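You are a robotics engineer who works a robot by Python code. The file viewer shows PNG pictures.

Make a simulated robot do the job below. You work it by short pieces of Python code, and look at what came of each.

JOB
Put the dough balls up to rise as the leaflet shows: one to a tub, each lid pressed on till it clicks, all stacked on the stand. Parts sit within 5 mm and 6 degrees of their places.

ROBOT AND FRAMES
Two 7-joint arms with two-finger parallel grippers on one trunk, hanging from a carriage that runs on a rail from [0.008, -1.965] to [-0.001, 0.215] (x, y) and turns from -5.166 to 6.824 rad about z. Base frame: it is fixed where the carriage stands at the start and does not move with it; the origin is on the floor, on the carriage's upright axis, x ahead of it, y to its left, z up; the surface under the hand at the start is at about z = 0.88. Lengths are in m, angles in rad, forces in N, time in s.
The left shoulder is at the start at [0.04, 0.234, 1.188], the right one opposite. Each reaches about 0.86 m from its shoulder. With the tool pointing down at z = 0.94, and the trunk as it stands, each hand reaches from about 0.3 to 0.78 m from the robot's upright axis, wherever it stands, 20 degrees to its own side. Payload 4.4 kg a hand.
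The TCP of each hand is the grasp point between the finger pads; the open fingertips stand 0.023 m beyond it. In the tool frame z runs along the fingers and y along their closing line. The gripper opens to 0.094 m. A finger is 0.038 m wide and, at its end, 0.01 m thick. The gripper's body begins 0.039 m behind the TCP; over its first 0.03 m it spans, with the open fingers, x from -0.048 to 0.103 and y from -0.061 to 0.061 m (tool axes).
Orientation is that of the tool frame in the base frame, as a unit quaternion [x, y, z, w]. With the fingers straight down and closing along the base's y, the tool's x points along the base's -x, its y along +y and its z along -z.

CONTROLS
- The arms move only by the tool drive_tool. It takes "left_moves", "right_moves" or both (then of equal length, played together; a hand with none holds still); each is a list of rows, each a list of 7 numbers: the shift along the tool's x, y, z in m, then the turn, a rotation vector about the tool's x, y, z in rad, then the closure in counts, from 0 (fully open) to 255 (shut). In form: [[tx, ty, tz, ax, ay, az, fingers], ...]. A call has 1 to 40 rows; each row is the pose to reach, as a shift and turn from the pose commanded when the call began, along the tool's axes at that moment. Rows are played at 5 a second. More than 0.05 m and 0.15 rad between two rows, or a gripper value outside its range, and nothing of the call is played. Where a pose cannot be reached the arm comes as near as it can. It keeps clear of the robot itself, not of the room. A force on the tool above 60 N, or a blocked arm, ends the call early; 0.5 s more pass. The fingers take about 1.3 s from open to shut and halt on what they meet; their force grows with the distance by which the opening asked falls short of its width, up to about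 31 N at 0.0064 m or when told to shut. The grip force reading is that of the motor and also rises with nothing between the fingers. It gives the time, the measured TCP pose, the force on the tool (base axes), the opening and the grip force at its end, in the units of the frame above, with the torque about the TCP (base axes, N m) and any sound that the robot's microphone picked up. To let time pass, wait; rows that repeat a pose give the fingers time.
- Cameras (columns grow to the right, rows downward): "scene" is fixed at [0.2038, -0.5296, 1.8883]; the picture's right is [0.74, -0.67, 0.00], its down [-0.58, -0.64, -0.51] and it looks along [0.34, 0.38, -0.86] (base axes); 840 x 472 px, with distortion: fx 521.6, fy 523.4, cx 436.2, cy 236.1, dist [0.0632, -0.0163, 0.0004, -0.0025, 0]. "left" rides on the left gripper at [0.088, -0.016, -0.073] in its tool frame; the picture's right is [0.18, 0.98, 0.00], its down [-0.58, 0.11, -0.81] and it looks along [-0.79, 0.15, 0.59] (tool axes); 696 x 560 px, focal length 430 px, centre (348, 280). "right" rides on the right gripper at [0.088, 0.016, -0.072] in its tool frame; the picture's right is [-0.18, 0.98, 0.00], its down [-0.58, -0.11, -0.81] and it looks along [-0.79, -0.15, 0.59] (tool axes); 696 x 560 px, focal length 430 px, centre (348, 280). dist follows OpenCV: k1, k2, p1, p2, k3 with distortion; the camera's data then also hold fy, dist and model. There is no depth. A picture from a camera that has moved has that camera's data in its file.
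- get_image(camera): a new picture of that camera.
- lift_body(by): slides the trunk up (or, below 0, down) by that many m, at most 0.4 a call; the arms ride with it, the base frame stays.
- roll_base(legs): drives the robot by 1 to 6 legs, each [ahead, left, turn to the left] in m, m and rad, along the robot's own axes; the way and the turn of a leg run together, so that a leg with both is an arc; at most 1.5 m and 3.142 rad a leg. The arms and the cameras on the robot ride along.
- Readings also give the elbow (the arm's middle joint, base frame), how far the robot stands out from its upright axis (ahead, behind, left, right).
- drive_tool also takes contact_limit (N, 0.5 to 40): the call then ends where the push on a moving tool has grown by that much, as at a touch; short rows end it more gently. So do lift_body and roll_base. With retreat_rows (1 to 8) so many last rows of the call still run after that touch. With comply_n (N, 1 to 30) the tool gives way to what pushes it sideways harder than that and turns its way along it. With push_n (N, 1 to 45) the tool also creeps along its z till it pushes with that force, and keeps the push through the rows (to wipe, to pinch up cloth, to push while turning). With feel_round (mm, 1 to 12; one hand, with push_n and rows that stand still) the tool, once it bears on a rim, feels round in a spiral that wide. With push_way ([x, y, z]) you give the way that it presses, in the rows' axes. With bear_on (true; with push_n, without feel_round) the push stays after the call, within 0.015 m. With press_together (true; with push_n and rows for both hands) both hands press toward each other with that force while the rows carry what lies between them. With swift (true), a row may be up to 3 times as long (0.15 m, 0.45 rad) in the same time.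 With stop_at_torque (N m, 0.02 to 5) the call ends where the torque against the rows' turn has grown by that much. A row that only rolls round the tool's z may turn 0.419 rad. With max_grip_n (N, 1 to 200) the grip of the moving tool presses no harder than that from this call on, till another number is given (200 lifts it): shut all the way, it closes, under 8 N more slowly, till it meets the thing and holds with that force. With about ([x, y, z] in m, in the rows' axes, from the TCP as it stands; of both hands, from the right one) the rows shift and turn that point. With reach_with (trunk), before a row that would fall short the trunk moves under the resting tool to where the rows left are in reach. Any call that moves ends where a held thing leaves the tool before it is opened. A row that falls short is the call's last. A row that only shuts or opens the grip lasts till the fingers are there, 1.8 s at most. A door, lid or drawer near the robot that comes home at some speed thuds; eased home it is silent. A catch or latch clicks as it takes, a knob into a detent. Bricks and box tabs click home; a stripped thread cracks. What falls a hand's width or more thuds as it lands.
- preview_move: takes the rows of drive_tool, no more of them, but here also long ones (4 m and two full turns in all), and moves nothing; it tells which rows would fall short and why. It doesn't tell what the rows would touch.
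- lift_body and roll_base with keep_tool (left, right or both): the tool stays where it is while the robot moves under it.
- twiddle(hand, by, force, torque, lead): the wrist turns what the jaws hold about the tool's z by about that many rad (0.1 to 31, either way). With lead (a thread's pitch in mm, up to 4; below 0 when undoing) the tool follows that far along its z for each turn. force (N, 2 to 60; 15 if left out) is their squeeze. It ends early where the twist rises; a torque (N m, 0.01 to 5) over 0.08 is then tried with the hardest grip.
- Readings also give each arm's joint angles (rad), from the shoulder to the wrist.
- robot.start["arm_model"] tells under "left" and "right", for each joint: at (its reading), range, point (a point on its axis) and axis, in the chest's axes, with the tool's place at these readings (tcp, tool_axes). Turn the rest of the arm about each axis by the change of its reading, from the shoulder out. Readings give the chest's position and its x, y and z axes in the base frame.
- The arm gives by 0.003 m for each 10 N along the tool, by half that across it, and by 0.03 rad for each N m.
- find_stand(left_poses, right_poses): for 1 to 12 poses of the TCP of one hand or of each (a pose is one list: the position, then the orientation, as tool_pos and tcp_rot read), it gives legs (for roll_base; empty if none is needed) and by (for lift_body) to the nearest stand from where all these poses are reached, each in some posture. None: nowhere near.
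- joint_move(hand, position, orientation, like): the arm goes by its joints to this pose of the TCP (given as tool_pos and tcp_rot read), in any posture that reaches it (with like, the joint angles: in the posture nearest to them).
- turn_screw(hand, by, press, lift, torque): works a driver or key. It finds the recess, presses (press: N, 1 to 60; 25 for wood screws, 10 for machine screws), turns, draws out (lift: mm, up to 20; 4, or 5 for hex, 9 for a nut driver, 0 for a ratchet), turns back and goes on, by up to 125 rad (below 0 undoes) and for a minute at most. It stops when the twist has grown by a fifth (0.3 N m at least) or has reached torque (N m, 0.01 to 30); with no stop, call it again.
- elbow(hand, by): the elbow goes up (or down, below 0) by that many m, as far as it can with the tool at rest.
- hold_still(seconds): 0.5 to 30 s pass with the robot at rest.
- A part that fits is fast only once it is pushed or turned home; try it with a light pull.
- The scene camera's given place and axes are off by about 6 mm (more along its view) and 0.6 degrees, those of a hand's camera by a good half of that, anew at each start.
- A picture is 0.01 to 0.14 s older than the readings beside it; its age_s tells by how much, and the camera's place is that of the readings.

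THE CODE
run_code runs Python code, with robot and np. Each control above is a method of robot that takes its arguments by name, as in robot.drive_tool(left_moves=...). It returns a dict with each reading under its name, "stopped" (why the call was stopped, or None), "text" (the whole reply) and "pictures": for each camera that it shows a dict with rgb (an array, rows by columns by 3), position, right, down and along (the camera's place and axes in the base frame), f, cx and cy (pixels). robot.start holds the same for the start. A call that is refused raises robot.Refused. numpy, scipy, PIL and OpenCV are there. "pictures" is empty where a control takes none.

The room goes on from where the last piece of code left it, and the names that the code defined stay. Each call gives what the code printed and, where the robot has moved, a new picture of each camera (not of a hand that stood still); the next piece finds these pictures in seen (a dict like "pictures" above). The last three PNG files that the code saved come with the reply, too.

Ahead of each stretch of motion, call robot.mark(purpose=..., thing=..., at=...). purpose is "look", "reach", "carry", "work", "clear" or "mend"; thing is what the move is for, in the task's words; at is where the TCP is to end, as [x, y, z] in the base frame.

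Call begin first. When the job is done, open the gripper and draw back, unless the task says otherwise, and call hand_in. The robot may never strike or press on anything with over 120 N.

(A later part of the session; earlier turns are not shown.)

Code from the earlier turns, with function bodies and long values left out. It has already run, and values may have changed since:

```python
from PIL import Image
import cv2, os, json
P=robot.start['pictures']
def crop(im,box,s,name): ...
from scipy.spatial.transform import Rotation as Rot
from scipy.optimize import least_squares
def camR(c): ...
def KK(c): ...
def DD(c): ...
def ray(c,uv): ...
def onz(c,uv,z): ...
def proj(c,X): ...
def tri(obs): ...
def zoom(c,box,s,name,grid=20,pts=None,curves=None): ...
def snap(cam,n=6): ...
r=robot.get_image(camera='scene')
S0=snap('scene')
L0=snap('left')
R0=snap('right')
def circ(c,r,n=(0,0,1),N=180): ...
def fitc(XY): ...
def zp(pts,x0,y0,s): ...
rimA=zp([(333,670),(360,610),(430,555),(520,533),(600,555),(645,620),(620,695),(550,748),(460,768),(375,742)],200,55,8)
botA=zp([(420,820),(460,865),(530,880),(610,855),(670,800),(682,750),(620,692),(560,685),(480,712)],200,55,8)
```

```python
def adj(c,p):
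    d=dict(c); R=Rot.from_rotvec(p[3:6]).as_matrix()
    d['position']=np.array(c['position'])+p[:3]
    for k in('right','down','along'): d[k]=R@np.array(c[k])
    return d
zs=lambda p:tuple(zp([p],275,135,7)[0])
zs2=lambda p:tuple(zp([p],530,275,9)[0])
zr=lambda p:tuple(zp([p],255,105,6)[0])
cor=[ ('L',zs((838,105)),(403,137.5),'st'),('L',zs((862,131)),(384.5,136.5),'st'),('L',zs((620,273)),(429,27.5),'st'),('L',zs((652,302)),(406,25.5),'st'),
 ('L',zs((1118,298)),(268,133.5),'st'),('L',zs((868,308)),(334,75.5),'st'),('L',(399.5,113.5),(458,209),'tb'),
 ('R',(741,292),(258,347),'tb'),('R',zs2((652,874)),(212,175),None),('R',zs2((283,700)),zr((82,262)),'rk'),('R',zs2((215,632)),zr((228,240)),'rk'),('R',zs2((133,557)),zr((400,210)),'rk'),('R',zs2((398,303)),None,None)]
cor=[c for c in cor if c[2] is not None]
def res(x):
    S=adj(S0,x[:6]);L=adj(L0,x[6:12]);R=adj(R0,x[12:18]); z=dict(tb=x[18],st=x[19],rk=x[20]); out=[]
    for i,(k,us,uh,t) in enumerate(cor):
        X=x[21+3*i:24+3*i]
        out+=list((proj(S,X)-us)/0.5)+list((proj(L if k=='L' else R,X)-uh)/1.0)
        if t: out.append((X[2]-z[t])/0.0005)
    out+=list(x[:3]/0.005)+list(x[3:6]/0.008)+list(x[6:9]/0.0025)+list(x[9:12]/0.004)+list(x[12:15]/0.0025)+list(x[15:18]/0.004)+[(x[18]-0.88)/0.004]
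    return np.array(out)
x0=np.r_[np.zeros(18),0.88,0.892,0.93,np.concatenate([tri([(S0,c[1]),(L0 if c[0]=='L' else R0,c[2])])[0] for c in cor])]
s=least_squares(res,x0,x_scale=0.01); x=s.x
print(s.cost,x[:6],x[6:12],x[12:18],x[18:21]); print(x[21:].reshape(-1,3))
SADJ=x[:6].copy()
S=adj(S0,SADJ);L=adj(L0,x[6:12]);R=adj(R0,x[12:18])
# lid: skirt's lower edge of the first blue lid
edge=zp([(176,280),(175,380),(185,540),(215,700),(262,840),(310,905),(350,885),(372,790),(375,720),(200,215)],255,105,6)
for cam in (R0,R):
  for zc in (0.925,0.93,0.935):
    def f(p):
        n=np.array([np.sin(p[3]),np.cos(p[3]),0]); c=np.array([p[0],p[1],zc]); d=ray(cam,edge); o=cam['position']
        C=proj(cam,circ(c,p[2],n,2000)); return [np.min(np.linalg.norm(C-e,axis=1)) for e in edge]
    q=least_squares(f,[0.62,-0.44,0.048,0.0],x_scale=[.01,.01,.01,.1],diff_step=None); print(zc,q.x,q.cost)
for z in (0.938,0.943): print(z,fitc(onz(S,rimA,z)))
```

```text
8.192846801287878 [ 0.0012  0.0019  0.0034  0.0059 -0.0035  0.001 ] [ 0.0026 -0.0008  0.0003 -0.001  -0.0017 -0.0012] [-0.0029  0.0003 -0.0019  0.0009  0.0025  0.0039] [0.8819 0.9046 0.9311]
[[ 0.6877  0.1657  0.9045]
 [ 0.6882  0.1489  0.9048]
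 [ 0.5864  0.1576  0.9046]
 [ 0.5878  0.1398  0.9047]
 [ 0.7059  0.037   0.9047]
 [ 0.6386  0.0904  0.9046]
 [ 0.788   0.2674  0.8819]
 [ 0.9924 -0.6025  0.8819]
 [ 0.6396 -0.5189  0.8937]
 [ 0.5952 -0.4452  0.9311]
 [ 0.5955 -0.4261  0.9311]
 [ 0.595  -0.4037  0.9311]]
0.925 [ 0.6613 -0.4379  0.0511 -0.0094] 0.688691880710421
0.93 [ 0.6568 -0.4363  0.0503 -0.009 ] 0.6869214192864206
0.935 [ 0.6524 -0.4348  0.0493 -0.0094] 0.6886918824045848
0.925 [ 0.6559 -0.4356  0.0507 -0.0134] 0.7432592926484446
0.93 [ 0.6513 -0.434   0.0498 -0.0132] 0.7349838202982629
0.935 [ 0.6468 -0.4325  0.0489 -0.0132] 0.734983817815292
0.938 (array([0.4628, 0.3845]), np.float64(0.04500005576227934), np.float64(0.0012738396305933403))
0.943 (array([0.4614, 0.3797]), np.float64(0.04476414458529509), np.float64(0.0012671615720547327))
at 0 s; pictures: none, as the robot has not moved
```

```python
from scipy.spatial.transform import Slerp
RD=Rot.from_quat([0,1,0,0])
def Rz(d): return Rot.from_euler('z',d,degrees=True)
def Ry(d): return Rot.from_euler('y',d,degrees=True)
def Rx(d): return Rot.from_euler('x',d,degrees=True)
def cnt(w): return float(np.clip(255*(1-w/0.094),0,255))
cmd={h:dict(p=np.array(robot.start[h+'_tool_pos'],float),R=RD,g=0.0) for h in('left','right')}
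last=robot.start; LOG=[]
def meas(h,r=None):
    r=r or last; return np.array(r[h+'_tool_pos'],float),Rot.from_quat(r[h+'_tcp_rot'])
def W(p=None,R=None,w=None,v=0.22,b=0.03,g=None): return dict(p=None if p is None else np.array(p,float),R=R,g=(cnt(w) if w is not None else g),v=v,b=b)
def plan(h,wps,acc=0.45,wmax=0.68,start=None):
    s=start or cmd[h]; pts=[dict(p=s['p'],R=s['R'],g=s['g'],b=0)]
    for w in wps:
        q=dict(w)
        for k in('p','R','g'):
            if q[k] is None: q[k]=pts[-1][k]
        pts.append(q)
    n=len(pts)-1; Pp=np.array([q['p'] for q in pts]); G=np.array([q['g'] for q in pts])
    sl=Slerp(np.arange(n+1),Rot.concatenate([q['R'] for q in pts]))
    Ls=np.maximum(np.linalg.norm(np.diff(Pp,axis=0),axis=1),1e-6)
    u=np.linspace(0,n,n*200+1); X=np.array([np.interp(u,np.arange(n+1),Pp[:,k]) for k in range(3)]).T
    for i in range(1,n):
        b=min(pts[i]['b'],0.49*Ls[i-1],0.49*Ls[i])
        if b<1e-4: continue
        a0=b/Ls[i-1];a1=b/Ls[i]; A=Pp[i]+(Pp[i-1]-Pp[i])*a0;B=Pp[i]+(Pp[i+1]-Pp[i])*a1
        m=(u>=i-a0)&(u<=i+a1); t=np.where(u[m]<i,0.5*(u[m]-i+a0)/a0,0.5+0.5*(u[m]-i)/a1)[:,None]
        X[m]=(1-t)**2*A+2*t*(1-t)*Pp[i]+t**2*B
    Rs=sl(u); dl=np.linalg.norm(np.diff(X,axis=0),axis=1); da=(Rs[:-1].inv()*Rs[1:]).magnitude()
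    vs=np.array([pts[min(int(k)+1,n)]['v'] for k in u[:-1]+1e-9])
    ds=np.maximum(np.maximum(dl,da*0.22/wmax),1e-9); vm=np.minimum(0.22,np.where(dl>1e-9,vs*ds/np.maximum(dl,1e-9),0.22))
    v=np.r_[0,np.minimum(vm[:-1],vm[1:]),0]
    for i in range(1,len(v)): v[i]=min(v[i],np.sqrt(v[i-1]**2+2*acc*ds[i-1]))
    for i in range(len(v)-2,-1,-1): v[i]=min(v[i],np.sqrt(v[i+1]**2+2*acc*ds[i]))
    T=np.r_[0,np.cumsum(2*ds/np.maximum(v[:-1]+v[1:],1e-6))]; N=max(1,int(np.ceil(T[-1]/0.2)))
    uu=np.clip(np.interp(np.arange(1,N+1)*T[-1]/N,T,u),0,n)
    return [dict(p=np.array([np.interp(k,u,X[:,j]) for j in range(3)]),R=sl(k),g=float(np.interp(k,np.arange(n+1),G))) for k in uu]
def rows(h,tr,s=None):
    s=s or cmd[h]; Ri=s['R'].inv()
    return [[float(a) for a in np.r_[Ri.apply(q['p']-s['p']),(Ri*q['R']).as_rotvec(),q['g']]] for q in tr]
def hold(h,n=1,w=None,g=None,s=None):
    s=s or cmd[h]; gg=cnt(w) if w is not None else (g if g is not None else s['g'])
    return [dict(p=s['p'].copy(),R=s['R'],g=gg) for i in range(n)]
def report(r,hs):
    for h in hs:
        p,R=meas(h,r)
        print(f"t={r['t']} {h} p={p} err_mm={np.round((p-cmd[h]['p'])*1e3,1)} rot_err_deg={np.round(np.degrees((R*cmd[h]['R'].inv()).as_rotvec()),2)} F={r[h+'_wrist_force']} T={r[h+'_torque']} w={r[h+'_gripper_width']} gf={r[h+'_gripper_force']} q={r[h+'_joint angles']} elb={r[h+'_elbow']}")
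    ex=[l for l in r['text'].split('\n') if not l.startswith(('left_','right_','t:','trunk','robot x','stands','chest'))]
    print('  stopped:',r['stopped'],'| chest z',r['chest position'][2],'|',' / '.join(ex))
def drive(left=None,right=None,quiet=False,**kw):
    global last
    tr={h:list(t) for h,t in(('left',left),('right',right)) if t}
    N=max(len(t) for t in tr.values())
    for h in tr: tr[h]+= [tr[h][-1]]*(N-len(tr[h]))
    for i in range(0,N,40):
        r=robot.drive_tool(**{h+'_moves':rows(h,t[i:i+40]) for h,t in tr.items()},**kw); last=r; LOG.append(r['text'])
        for h,t in tr.items():
            e=t[i:i+40][-1]; cmd[h]=dict(p=e['p'].copy(),R=e['R'],g=e['g'])
        if not quiet or r['stopped']: report(r,tr.keys())
        if r['stopped']:
            for h in tr: cmd[h]['p']=meas(h)[0]
            break
    return r
def preview(left=None,right=None):
    tr={h:list(t) for h,t in(('left',left),('right',right)) if t}
    N=max(len(t) for t in tr.values())
    for h in tr: tr[h]+= [tr[h][-1]]*(N-len(tr[h]))
    r=robot.preview_move(**{h+'_moves':rows(h,t) for h,t in tr.items()}); print(N,'rows:',r['text']); return r
def mark(purpose,thing,at): robot.mark(purpose=purpose,thing=thing,at=[round(float(a),4) for a in at])
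VIEWS={}
def view(name,h,n=6):
    c=snap(h,n)
    if h!='scene': c['tp'],c['tR']=meas(h); c['cp'],c['cR']=cmd[h]['p'].copy(),cmd[h]['R']; c['w']=last[h+'_gripper_width']; c['hand']=h
    VIEWS[name]=c; return c
L0=view('L0','left');R0=view('R0','right')
tr=plan('left',[W((0.425,0.375,1.055))])
preview(left=tr)
mark('reach','tub',(0.425,0.375,1.055))
r=drive(left=tr); print(r['text'])
L1=view('L1','left'); S1=view('S1','scene')
zoom(L1,(130,0,696,330),2.4,'a.png')
```

```text
11 rows: every row is in reach
t=2.7 left p=[0.4254 0.3753 1.055 ] err_mm=[0.4 0.3 0. ] rot_err_deg=[0. 0. 0.] F=[-0.4, 0.6, -0.1] T=[-0.03, -0.02, -0.02] w=0.0939 gf=0.1 q=[1.534, 1.281, -1.433, 2.075, 1.613, -1.667, 0.796] elb=[0.174, 0.5824, 1.185]
  stopped: None | chest z 1.1864 | left joints allow a turn about the tool's z of: [3.665, -2.094]
t: 2.7
left_tool_pos: [0.4254, 0.3753, 1.055]
left_tcp_rot: [0.0, 1.0, 0.0, 0.0]
left_wrist_force: [-0.4, 0.6, -0.1]
left_torque: [-0.03, -0.02, -0.02]
left_gripper_width: 0.0939
left_gripper_force: 0.1
left_joint angles: [1.534, 1.281, -1.433, 2.075, 1.613, -1.667, 0.796]
left_elbow: [0.174, 0.5824, 1.185]
right_tool_pos: [0.4973, -0.3651, 1.1349]
right_tcp_rot: [0.0, 1.0, 0.0, 0.0]
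right_wrist_force: [-0.2, 0.2, 0.5]
right_torque: [-0.04, 0.0, 0.0]
right_gripper_width: 0.094
right_gripper_force: 0.1
right_joint angles: [1.363, 1.016, -0.962, 1.791, 1.553, -2.016, 0.738]
right_elbow: [0.256, -0.5406, 1.1592]
left joints allow a turn about the tool's z of: [3.665, -2.094]
trunk travel left (down, up): [-0.325, 0.445]
robot x, y, heading: [-0.0008, 0.0014, 0.0]
stands out: [0.552, 0.094, 0.657, 0.62]
chest position: [-0.0014, -0.0001, 1.1864]
chest axes: [[1.0, 0.0, 0.0], [0.0, 1.0, 0.0], [0.0, 0.0, 1.0]]
at 3 s; pictures: scene, left, a.png
```

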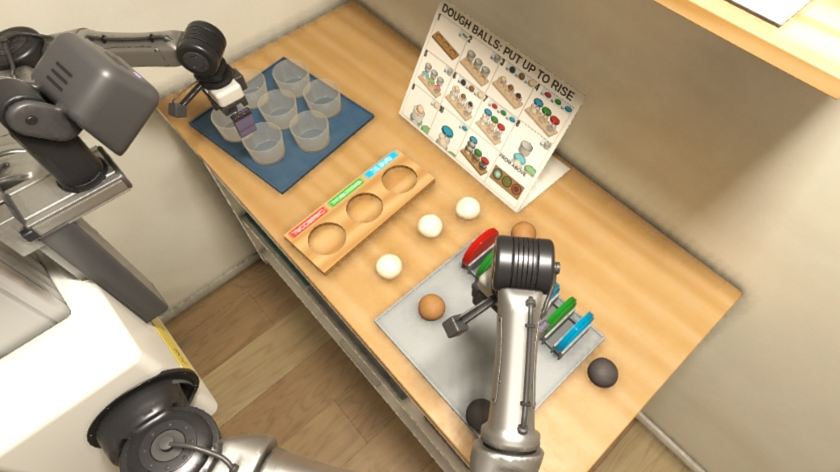

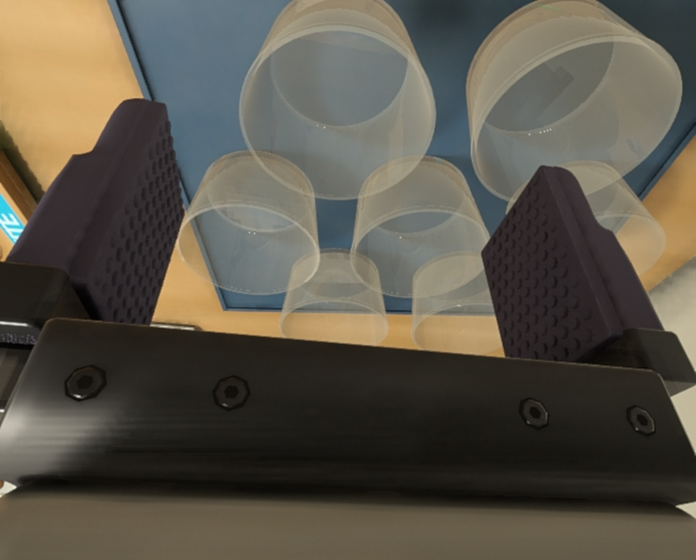

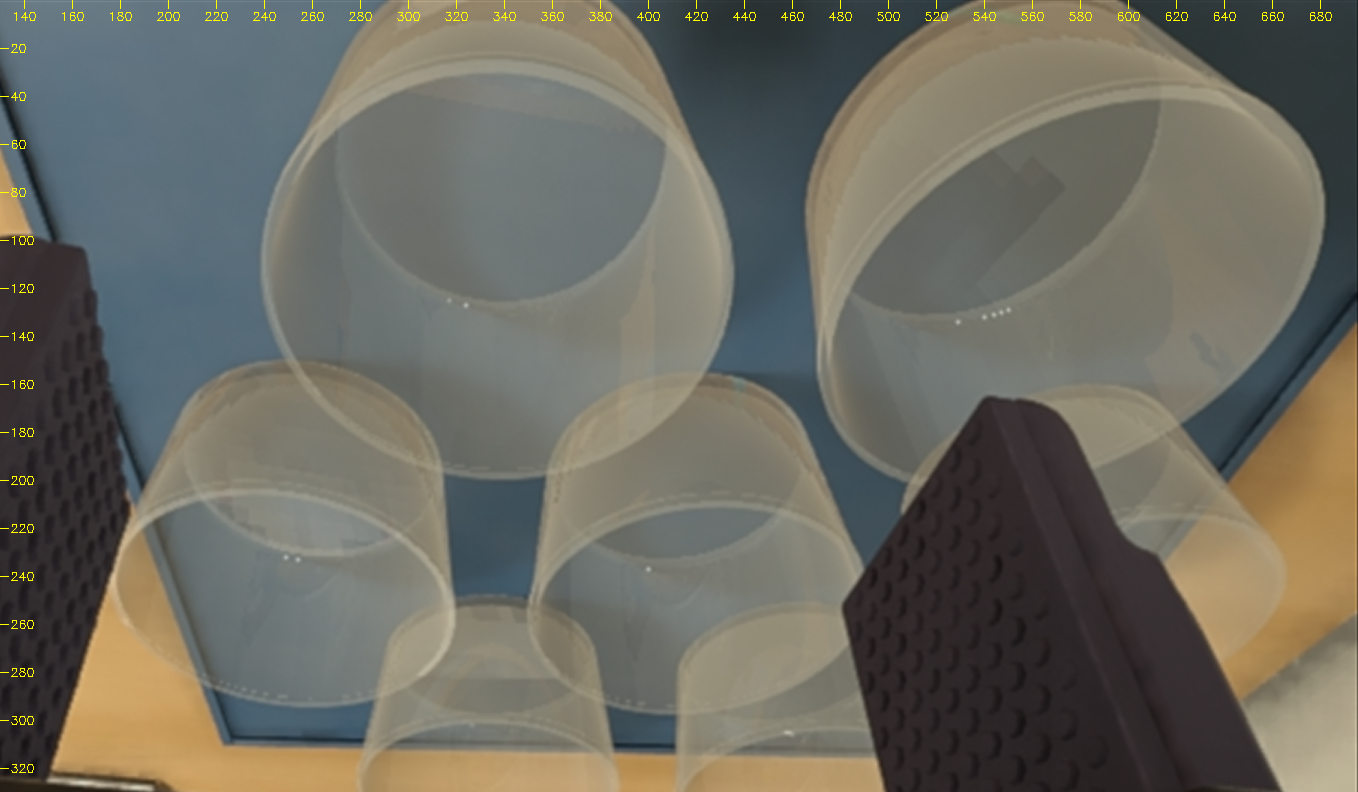

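```python
z1=lambda p:zp(p,130,0,2.4)
z0=lambda p:zp(p,560,0,5)
rim1={'A':z1([(262,260),(275,330),(320,402),(400,459),(500,479),(600,459),(680,400),(722,330),(734,270),(715,185),(285,175)]),
 'F':z1([(817,360),(835,425),(880,470),(1130,453),(1230,395),(1295,310),(1325,215),(1310,150),(1260,105)]),
 'B':z1([(114,580),(135,628),(200,682),(300,707),(390,692),(440,655),(456,610),(440,565),(135,525)]),
 'M':z1([(527,615),(550,665),(610,703),(680,715),(770,700),(840,665),(550,560)]),
 'E':z1([(1287,575),(1270,540),(1240,520),(1275,612),(1240,655)]),
 'C':z1([(357,775),(375,748),(430,721),(490,713),(560,723),(605,755),(619,785)]),
 'D':z1([(678,785),(700,755),(750,728),(820,715)])}
rim0={'B':z0([(194,480),(205,545),(255,605),(350,636),(480,621),(600,575),(670,530)]),
      'C':z0([(222,950),(240,1010),(300,1048),(380,1059),(500,1035),(600,995),(670,952),(250,880)])}
def cres(cam,pts,c,r,n=(0,0,1)):
    n=np.array(n,float); n/=np.linalg.norm(n); o=np.array(cam['position'])
    def g(p):
        d=ray(cam,p); X=o+d*(((np.array(c)-o)@n)/(d@n))[:,None]; return np.linalg.norm(X-c,axis=1)-r
    e=g(pts); gx=g(pts+[.5,0])-g(pts-[.5,0]); gy=g(pts+[0,.5])-g(pts-[0,.5]); return e/np.hypot(gx,gy)
names=list(rim1)
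def f(x):
    out=[]
    for i,k in enumerate(names):
        c=np.r_[x[2+2*i:4+2*i],x[0]]; out+=list(cres(L1,rim1[k],c,x[1]))
        if k in rim0: out+=list(cres(L0,rim0[k],c,x[1]))
    return np.array(out)
x0=np.r_[0.943,0.045,np.concatenate([fitc(onz(L1,rim1[k],0.943))[0] for k in names])]
x0[-2:]=(0.625,0.50); x0[2+2*4:4+2*4]=(0.52,0.535)
s=least_squares(f,x0,x_scale=.01); print(s.x[:2],np.sqrt(2*s.cost/len(s.fun)))
TUB={k:s.x[2+2*i:4+2*i].copy() for i,k in enumerate(names)}; print(TUB); zr_,rr_=s.x[:2]
for k in names: print(k,{j:round(float(np.linalg.norm(TUB[k]-TUB[j])),4) for j in names if j!=k and np.linalg.norm(TUB[k]-TUB[j])<0.13})
botF=z1([(806,215),(820,150),(865,85),(930,35),(1000,5)]); botB=z1([(180,425),(215,385),(290,360),(360,375),(420,420)]); botM=z1([(555,445),(600,400),(690,374),(760,385),(800,420)])
botB0=z0([(126,285),(145,190),(200,100),(280,25)]); botC0=z0([(165,770),(185,700),(260,620),(400,540),(500,516),(570,535)])
g=lambda x:np.r_[cres(L1,botF,np.r_[TUB['F'],x[0]],x[1]),cres(L1,botB,np.r_[TUB['B'],x[0]],x[1]),cres(L1,botM,np.r_[TUB['M'],x[0]],x[1]),cres(L0,botB0,np.r_[TUB['B'],x[0]],x[1]),cres(L0,botC0,np.r_[TUB['C'],x[0]],x[1])]
q=least_squares(g,[0.883,0.04],x_scale=.01); print('bottom',q.x,q.fun)
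zoom(L1,(130,0,696,330),2.4,'a.png',curves=[proj(L1,circ(np.r_[TUB[k],zr_],rr_,N=60)) for k in names]+[proj(L1,circ(np.r_[TUB[k],q.x[0]],q.x[1],N=30)) for k in names])
# fingers in the picture
def fing(c,w,tp=None,tR=None):
    tp=c['tp'] if tp is None else tp; tR=c['tR'] if tR is None else tR; cu=[]
    for sg in(-1,1):
        for y in (w/2,w/2+0.01):
            cs=np.array([[0.019,sg*y,-0.02],[0.019,sg*y,0.023],[-0.019,sg*y,0.023],[-0.019,sg*y,-0.02]])
            cu.append(proj(c,tp+tR.apply(np.concatenate([np.linspace(cs[i],cs[i+1],20) for i in range(3)]))))
    return cu
zoom(L1,(0,60,696,400),2,'b.png',curves=fing(L1,0.094))
for c in (L0,L1,R0): print(c['tR'].inv().apply(c['position']-c['tp']), c['tR'].inv().apply(c['along']))
```

```text
[0.9466 0.0466] 0.9863599139437081
{'A': array([0.4603, 0.3769]), 'F': array([0.4441, 0.4897]), 'B': array([0.5645, 0.3357]), 'M': array([0.5487, 0.4478]), 'E': array([0.5331, 0.5607]), 'C': array([0.6517, 0.405 ]), 'D': array([0.6308, 0.5162])}
A {'F': 0.114, 'B': 0.1121, 'M': 0.1133}
F {'A': 0.114, 'M': 0.1127, 'E': 0.1139}
B {'A': 0.1121, 'M': 0.1131, 'C': 0.1113}
M {'A': 0.1133, 'F': 0.1127, 'B': 0.1131, 'E': 0.114, 'C': 0.1116, 'D': 0.1069}
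E {'F': 0.1139, 'M': 0.114, 'D': 0.1073}
C {'B': 0.1113, 'M': 0.1116, 'D': 0.1132}
D {'M': 0.1069, 'E': 0.1073, 'C': 0.1132}
bottom [0.8917 0.0405] [ 1.29    1.8416  0.6519 -1.2235 -2.0825 -0.8822 -2.2751 -0.0088 -0.2314 -0.9844  1.6886  1.126   0.436   1.0399 -0.0614 -0.0545  1.0698  1.0973  0.0351
 -0.0193  0.217  -0.7972 -0.6943  0.3831 -0.7771]
[ 0.0866 -0.0171 -0.0723] [-0.793   0.1481  0.5909]
[ 0.0874 -0.0165 -0.0732] [-0.793   0.1491  0.5907]
[ 0.0891  0.0161 -0.0723] [-0.7933 -0.1494  0.5903]
at 3 s; pictures: a.png, b.png
```

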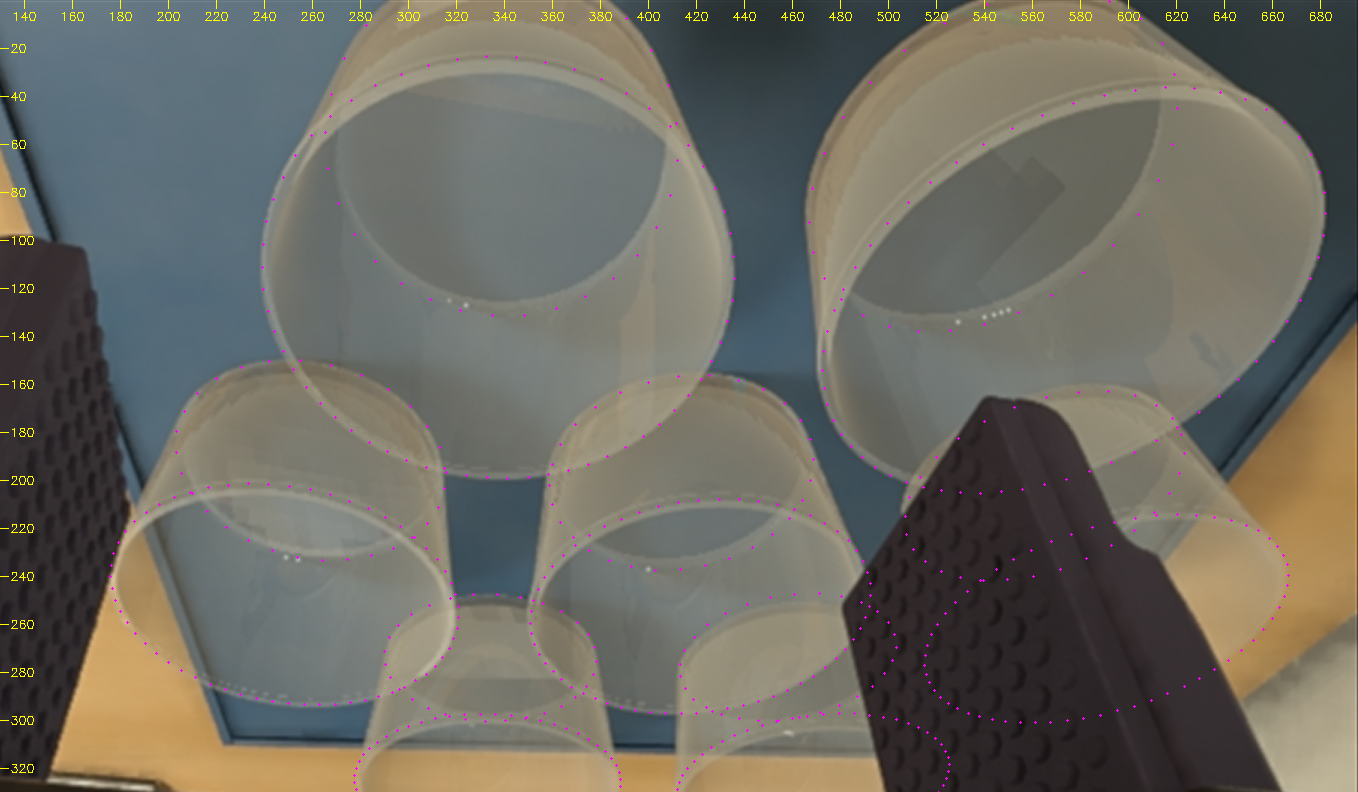

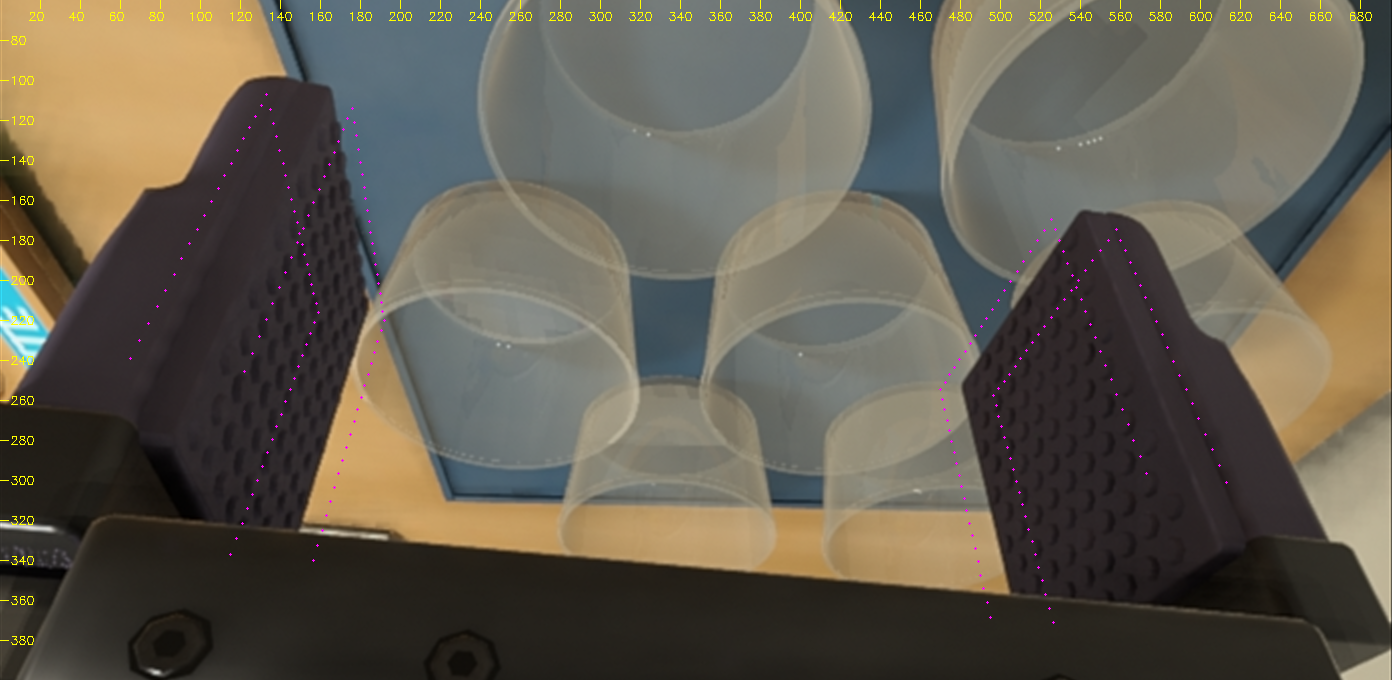

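```python
ALPHA=5.3; ZRIM=0.947
RT=Rx(ALPHA)*RD
zt=RT.apply([0,0,1])
def tubgrip(k): return np.r_[TUB[k][0],TUB[k][1]-0.043,ZRIM-0.004]
g=tubgrip('A')
mark('reach','tub',g)
tr=plan('left',[W(g-zt*0.055,RT,w=0.03,v=0.08,b=0.015),W(g,v=0.07)])
drive(left=tr)
L2=view('L2','left'); 
zoom(L2,(130,0,696,380),2.4,'a.png',curves=[proj(L2,circ(np.r_[TUB['A'],zr_],rr_,N=90)),proj(L2,circ(np.r_[TUB['A'],0.8917],0.0405,N=60))])
```

```text
t=5.2 left p=[0.4597 0.3334 0.9439] err_mm=[-0.6 -0.5  0.9] rot_err_deg=[ 0.09 -0.11 -0.01] F=[0.4, 0.1, 0.4] T=[-0.01, -0.01, 0.02] w=0.03 gf=0.1 q=[1.353, 1.093, -1.545, 1.986, 1.351, -1.531, 0.906] elb=[0.2368, 0.5513, 1.1465]
  stopped: None | chest z 1.1883 | left joints allow a turn about the tool's z of: [3.84, -2.094]
at 5 s; pictures: scene, left, a.png
```

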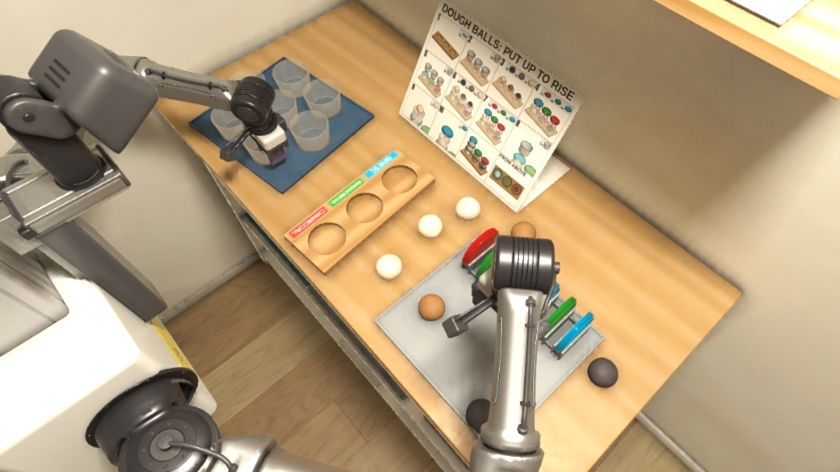

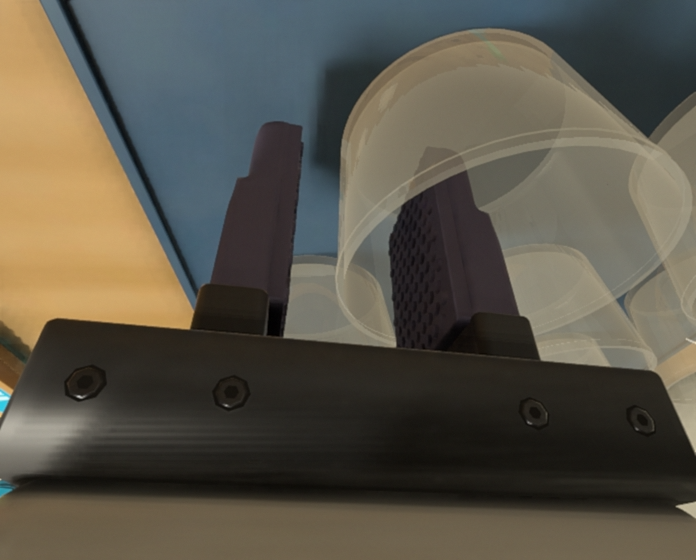

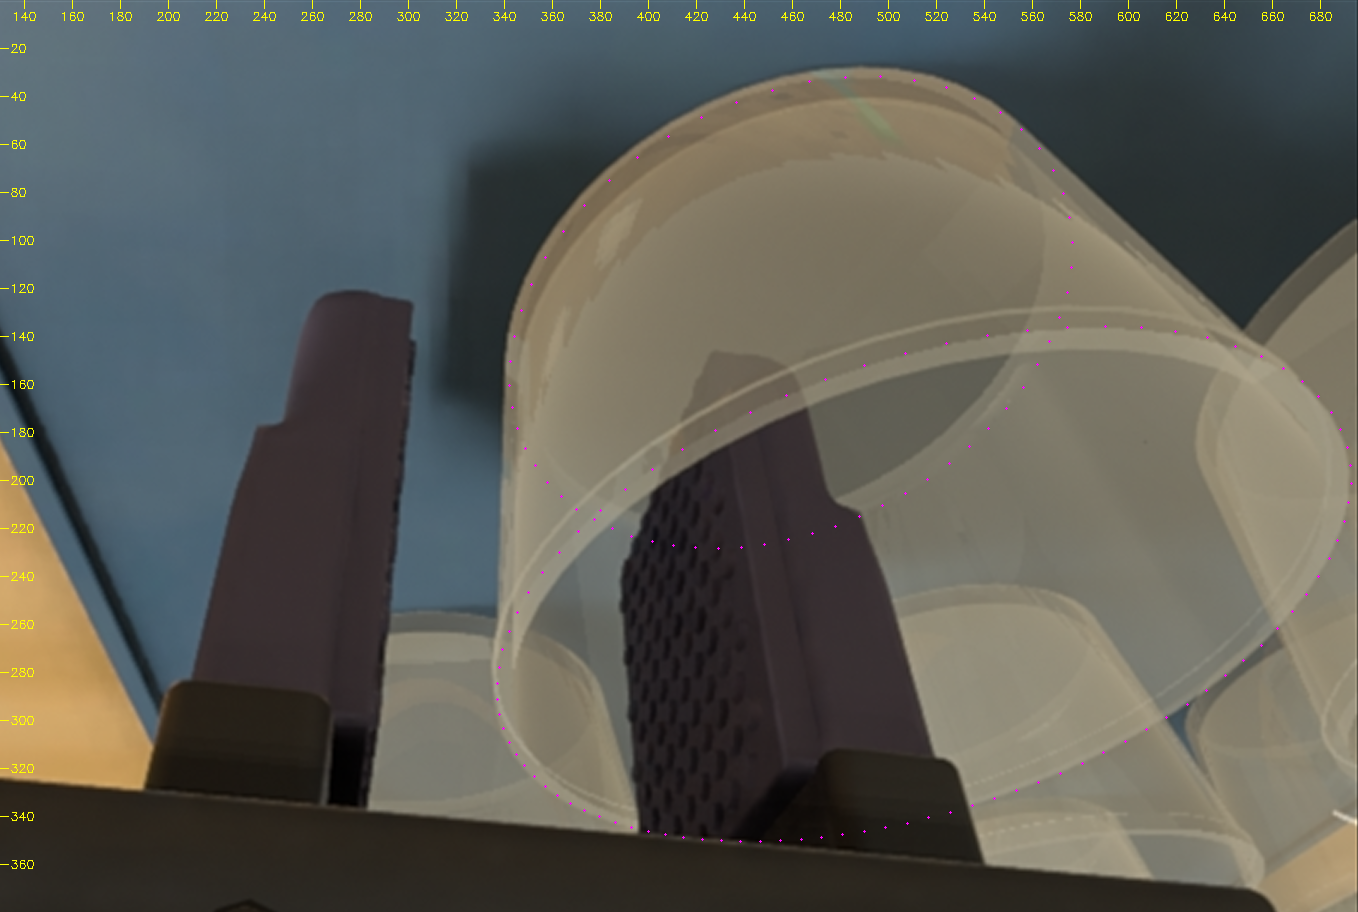

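```python
drive(left=hold('left',1,g=255),max_grip_n=16)
L3=view('L3','left'); 
zoom(L3,(130,0,696,380),2.4,'a.png',curves=[proj(L3,circ(np.r_[TUB['A'],zr_],rr_,N=90)),proj(L3,circ(np.r_[TUB['A'],0.8917],0.0405,N=60))])
```

```text
t=6.8 left p=[0.4597 0.3335 0.944 ] err_mm=[-0.6 -0.4  1. ] rot_err_deg=[ 0.2  -0.11 -0.01] F=[-0.4, -0.1, -0.1] T=[0.09, -0.02, 0.03] w=0.0068 gf=22.7 q=[1.354, 1.093, -1.545, 1.986, 1.351, -1.532, 0.908] elb=[0.2368, 0.5513, 1.1465]
  stopped: None | chest z 1.1883 | left joints allow a turn about the tool's z of: [3.84, -2.094]
at 7 s; pictures: scene, left, a.png
```

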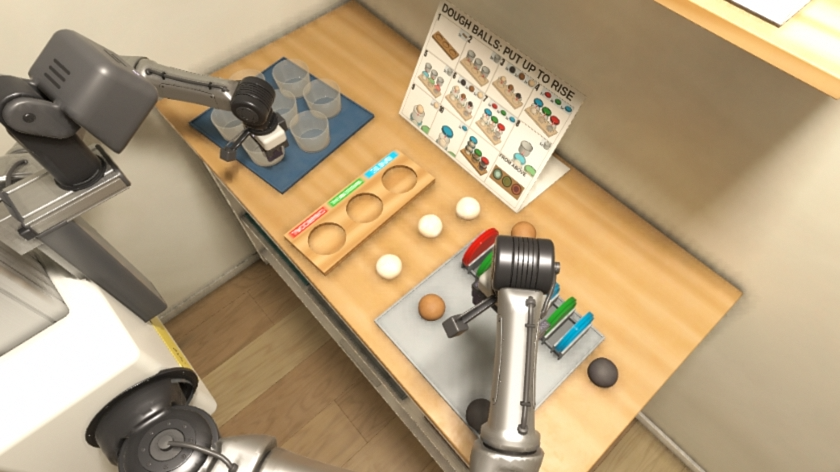

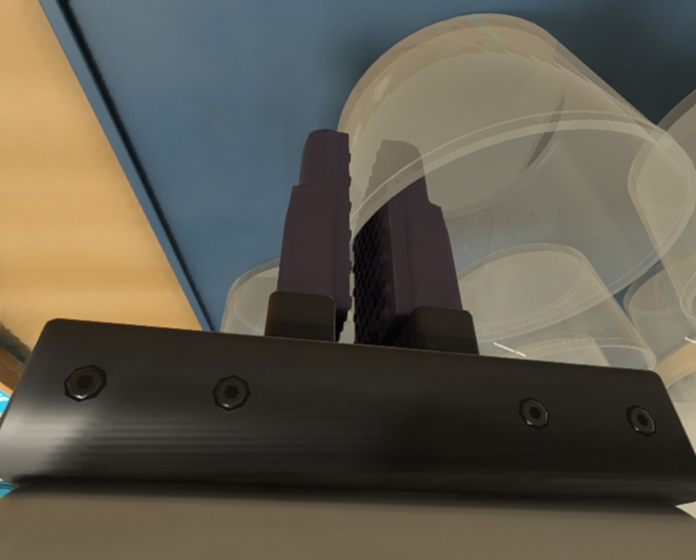

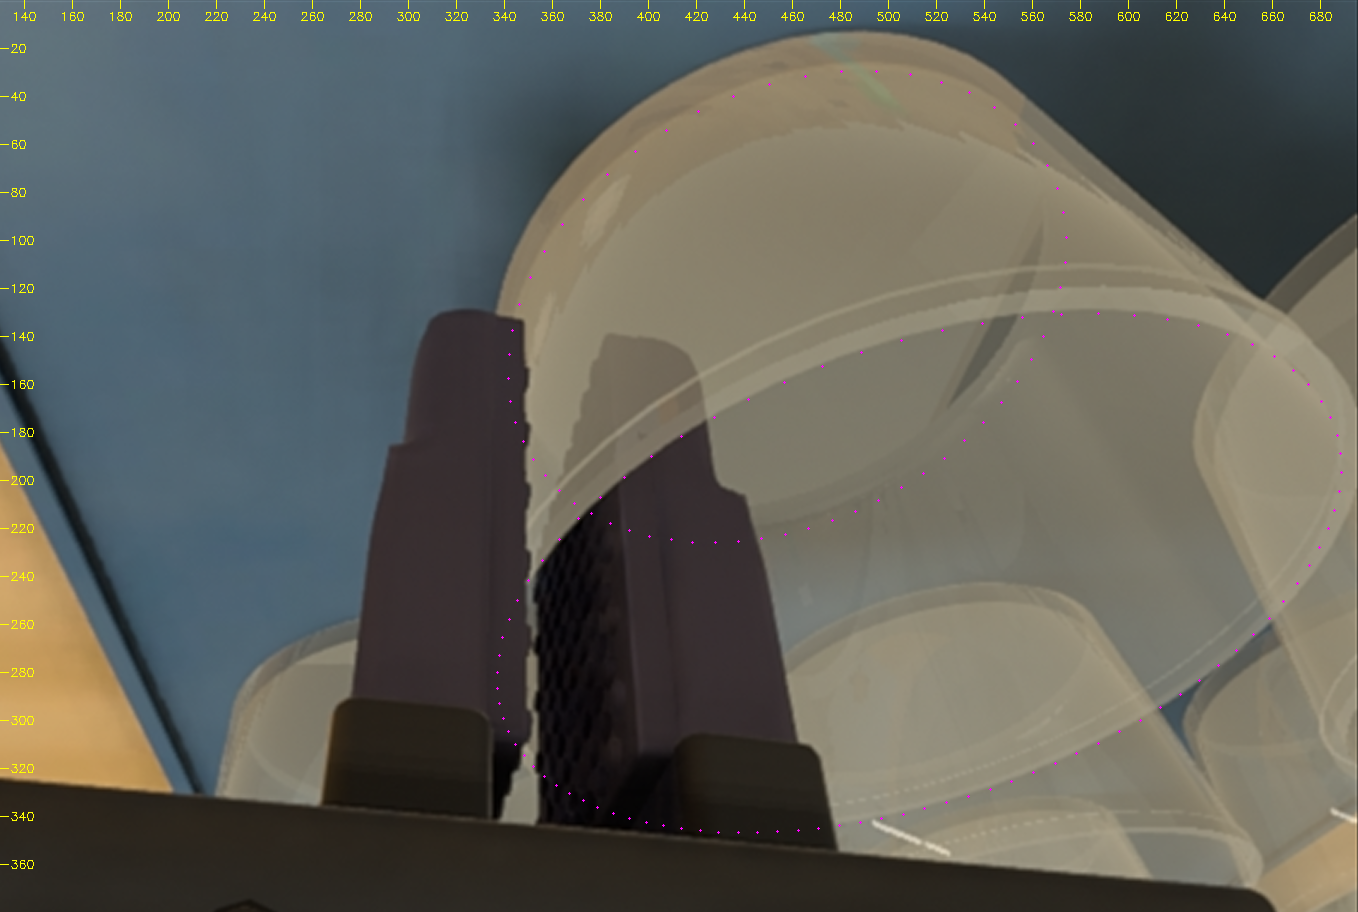

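```python
mark('carry','tub',(0.418,0.028,0.955))
p=cmd['left']['p']
tr=plan('left',[W(p+[0,-0.004,0.05],v=0.12,b=0.03),W((0.41,0.14,1.01))])
drive(left=tr)
L4=view('L4','left'); 
zoom(L4,(0,0,400,340),3,'a.png')
zoom(L4,(320,0,696,360),3,'b.png')
```

```text
t=8.9 left p=[0.4114 0.1393 1.0104] err_mm=[ 1.4 -0.7  0.4] rot_err_deg=[ 0.09 -0.11 -0.01] F=[0.1, -0.4, -0.6] T=[-0.04, 0.02, 0.0] w=0.0068 gf=22.2 q=[1.468, 0.679, -1.508, 2.164, 1.492, -1.709, 1.48] elb=[0.3536, 0.4454, 1.1578]
  stopped: None | chest z 1.1899 | left joints allow a turn about the tool's z of: [4.363, -1.571]
at 9 s; pictures: scene, left, a.png, b.png
```

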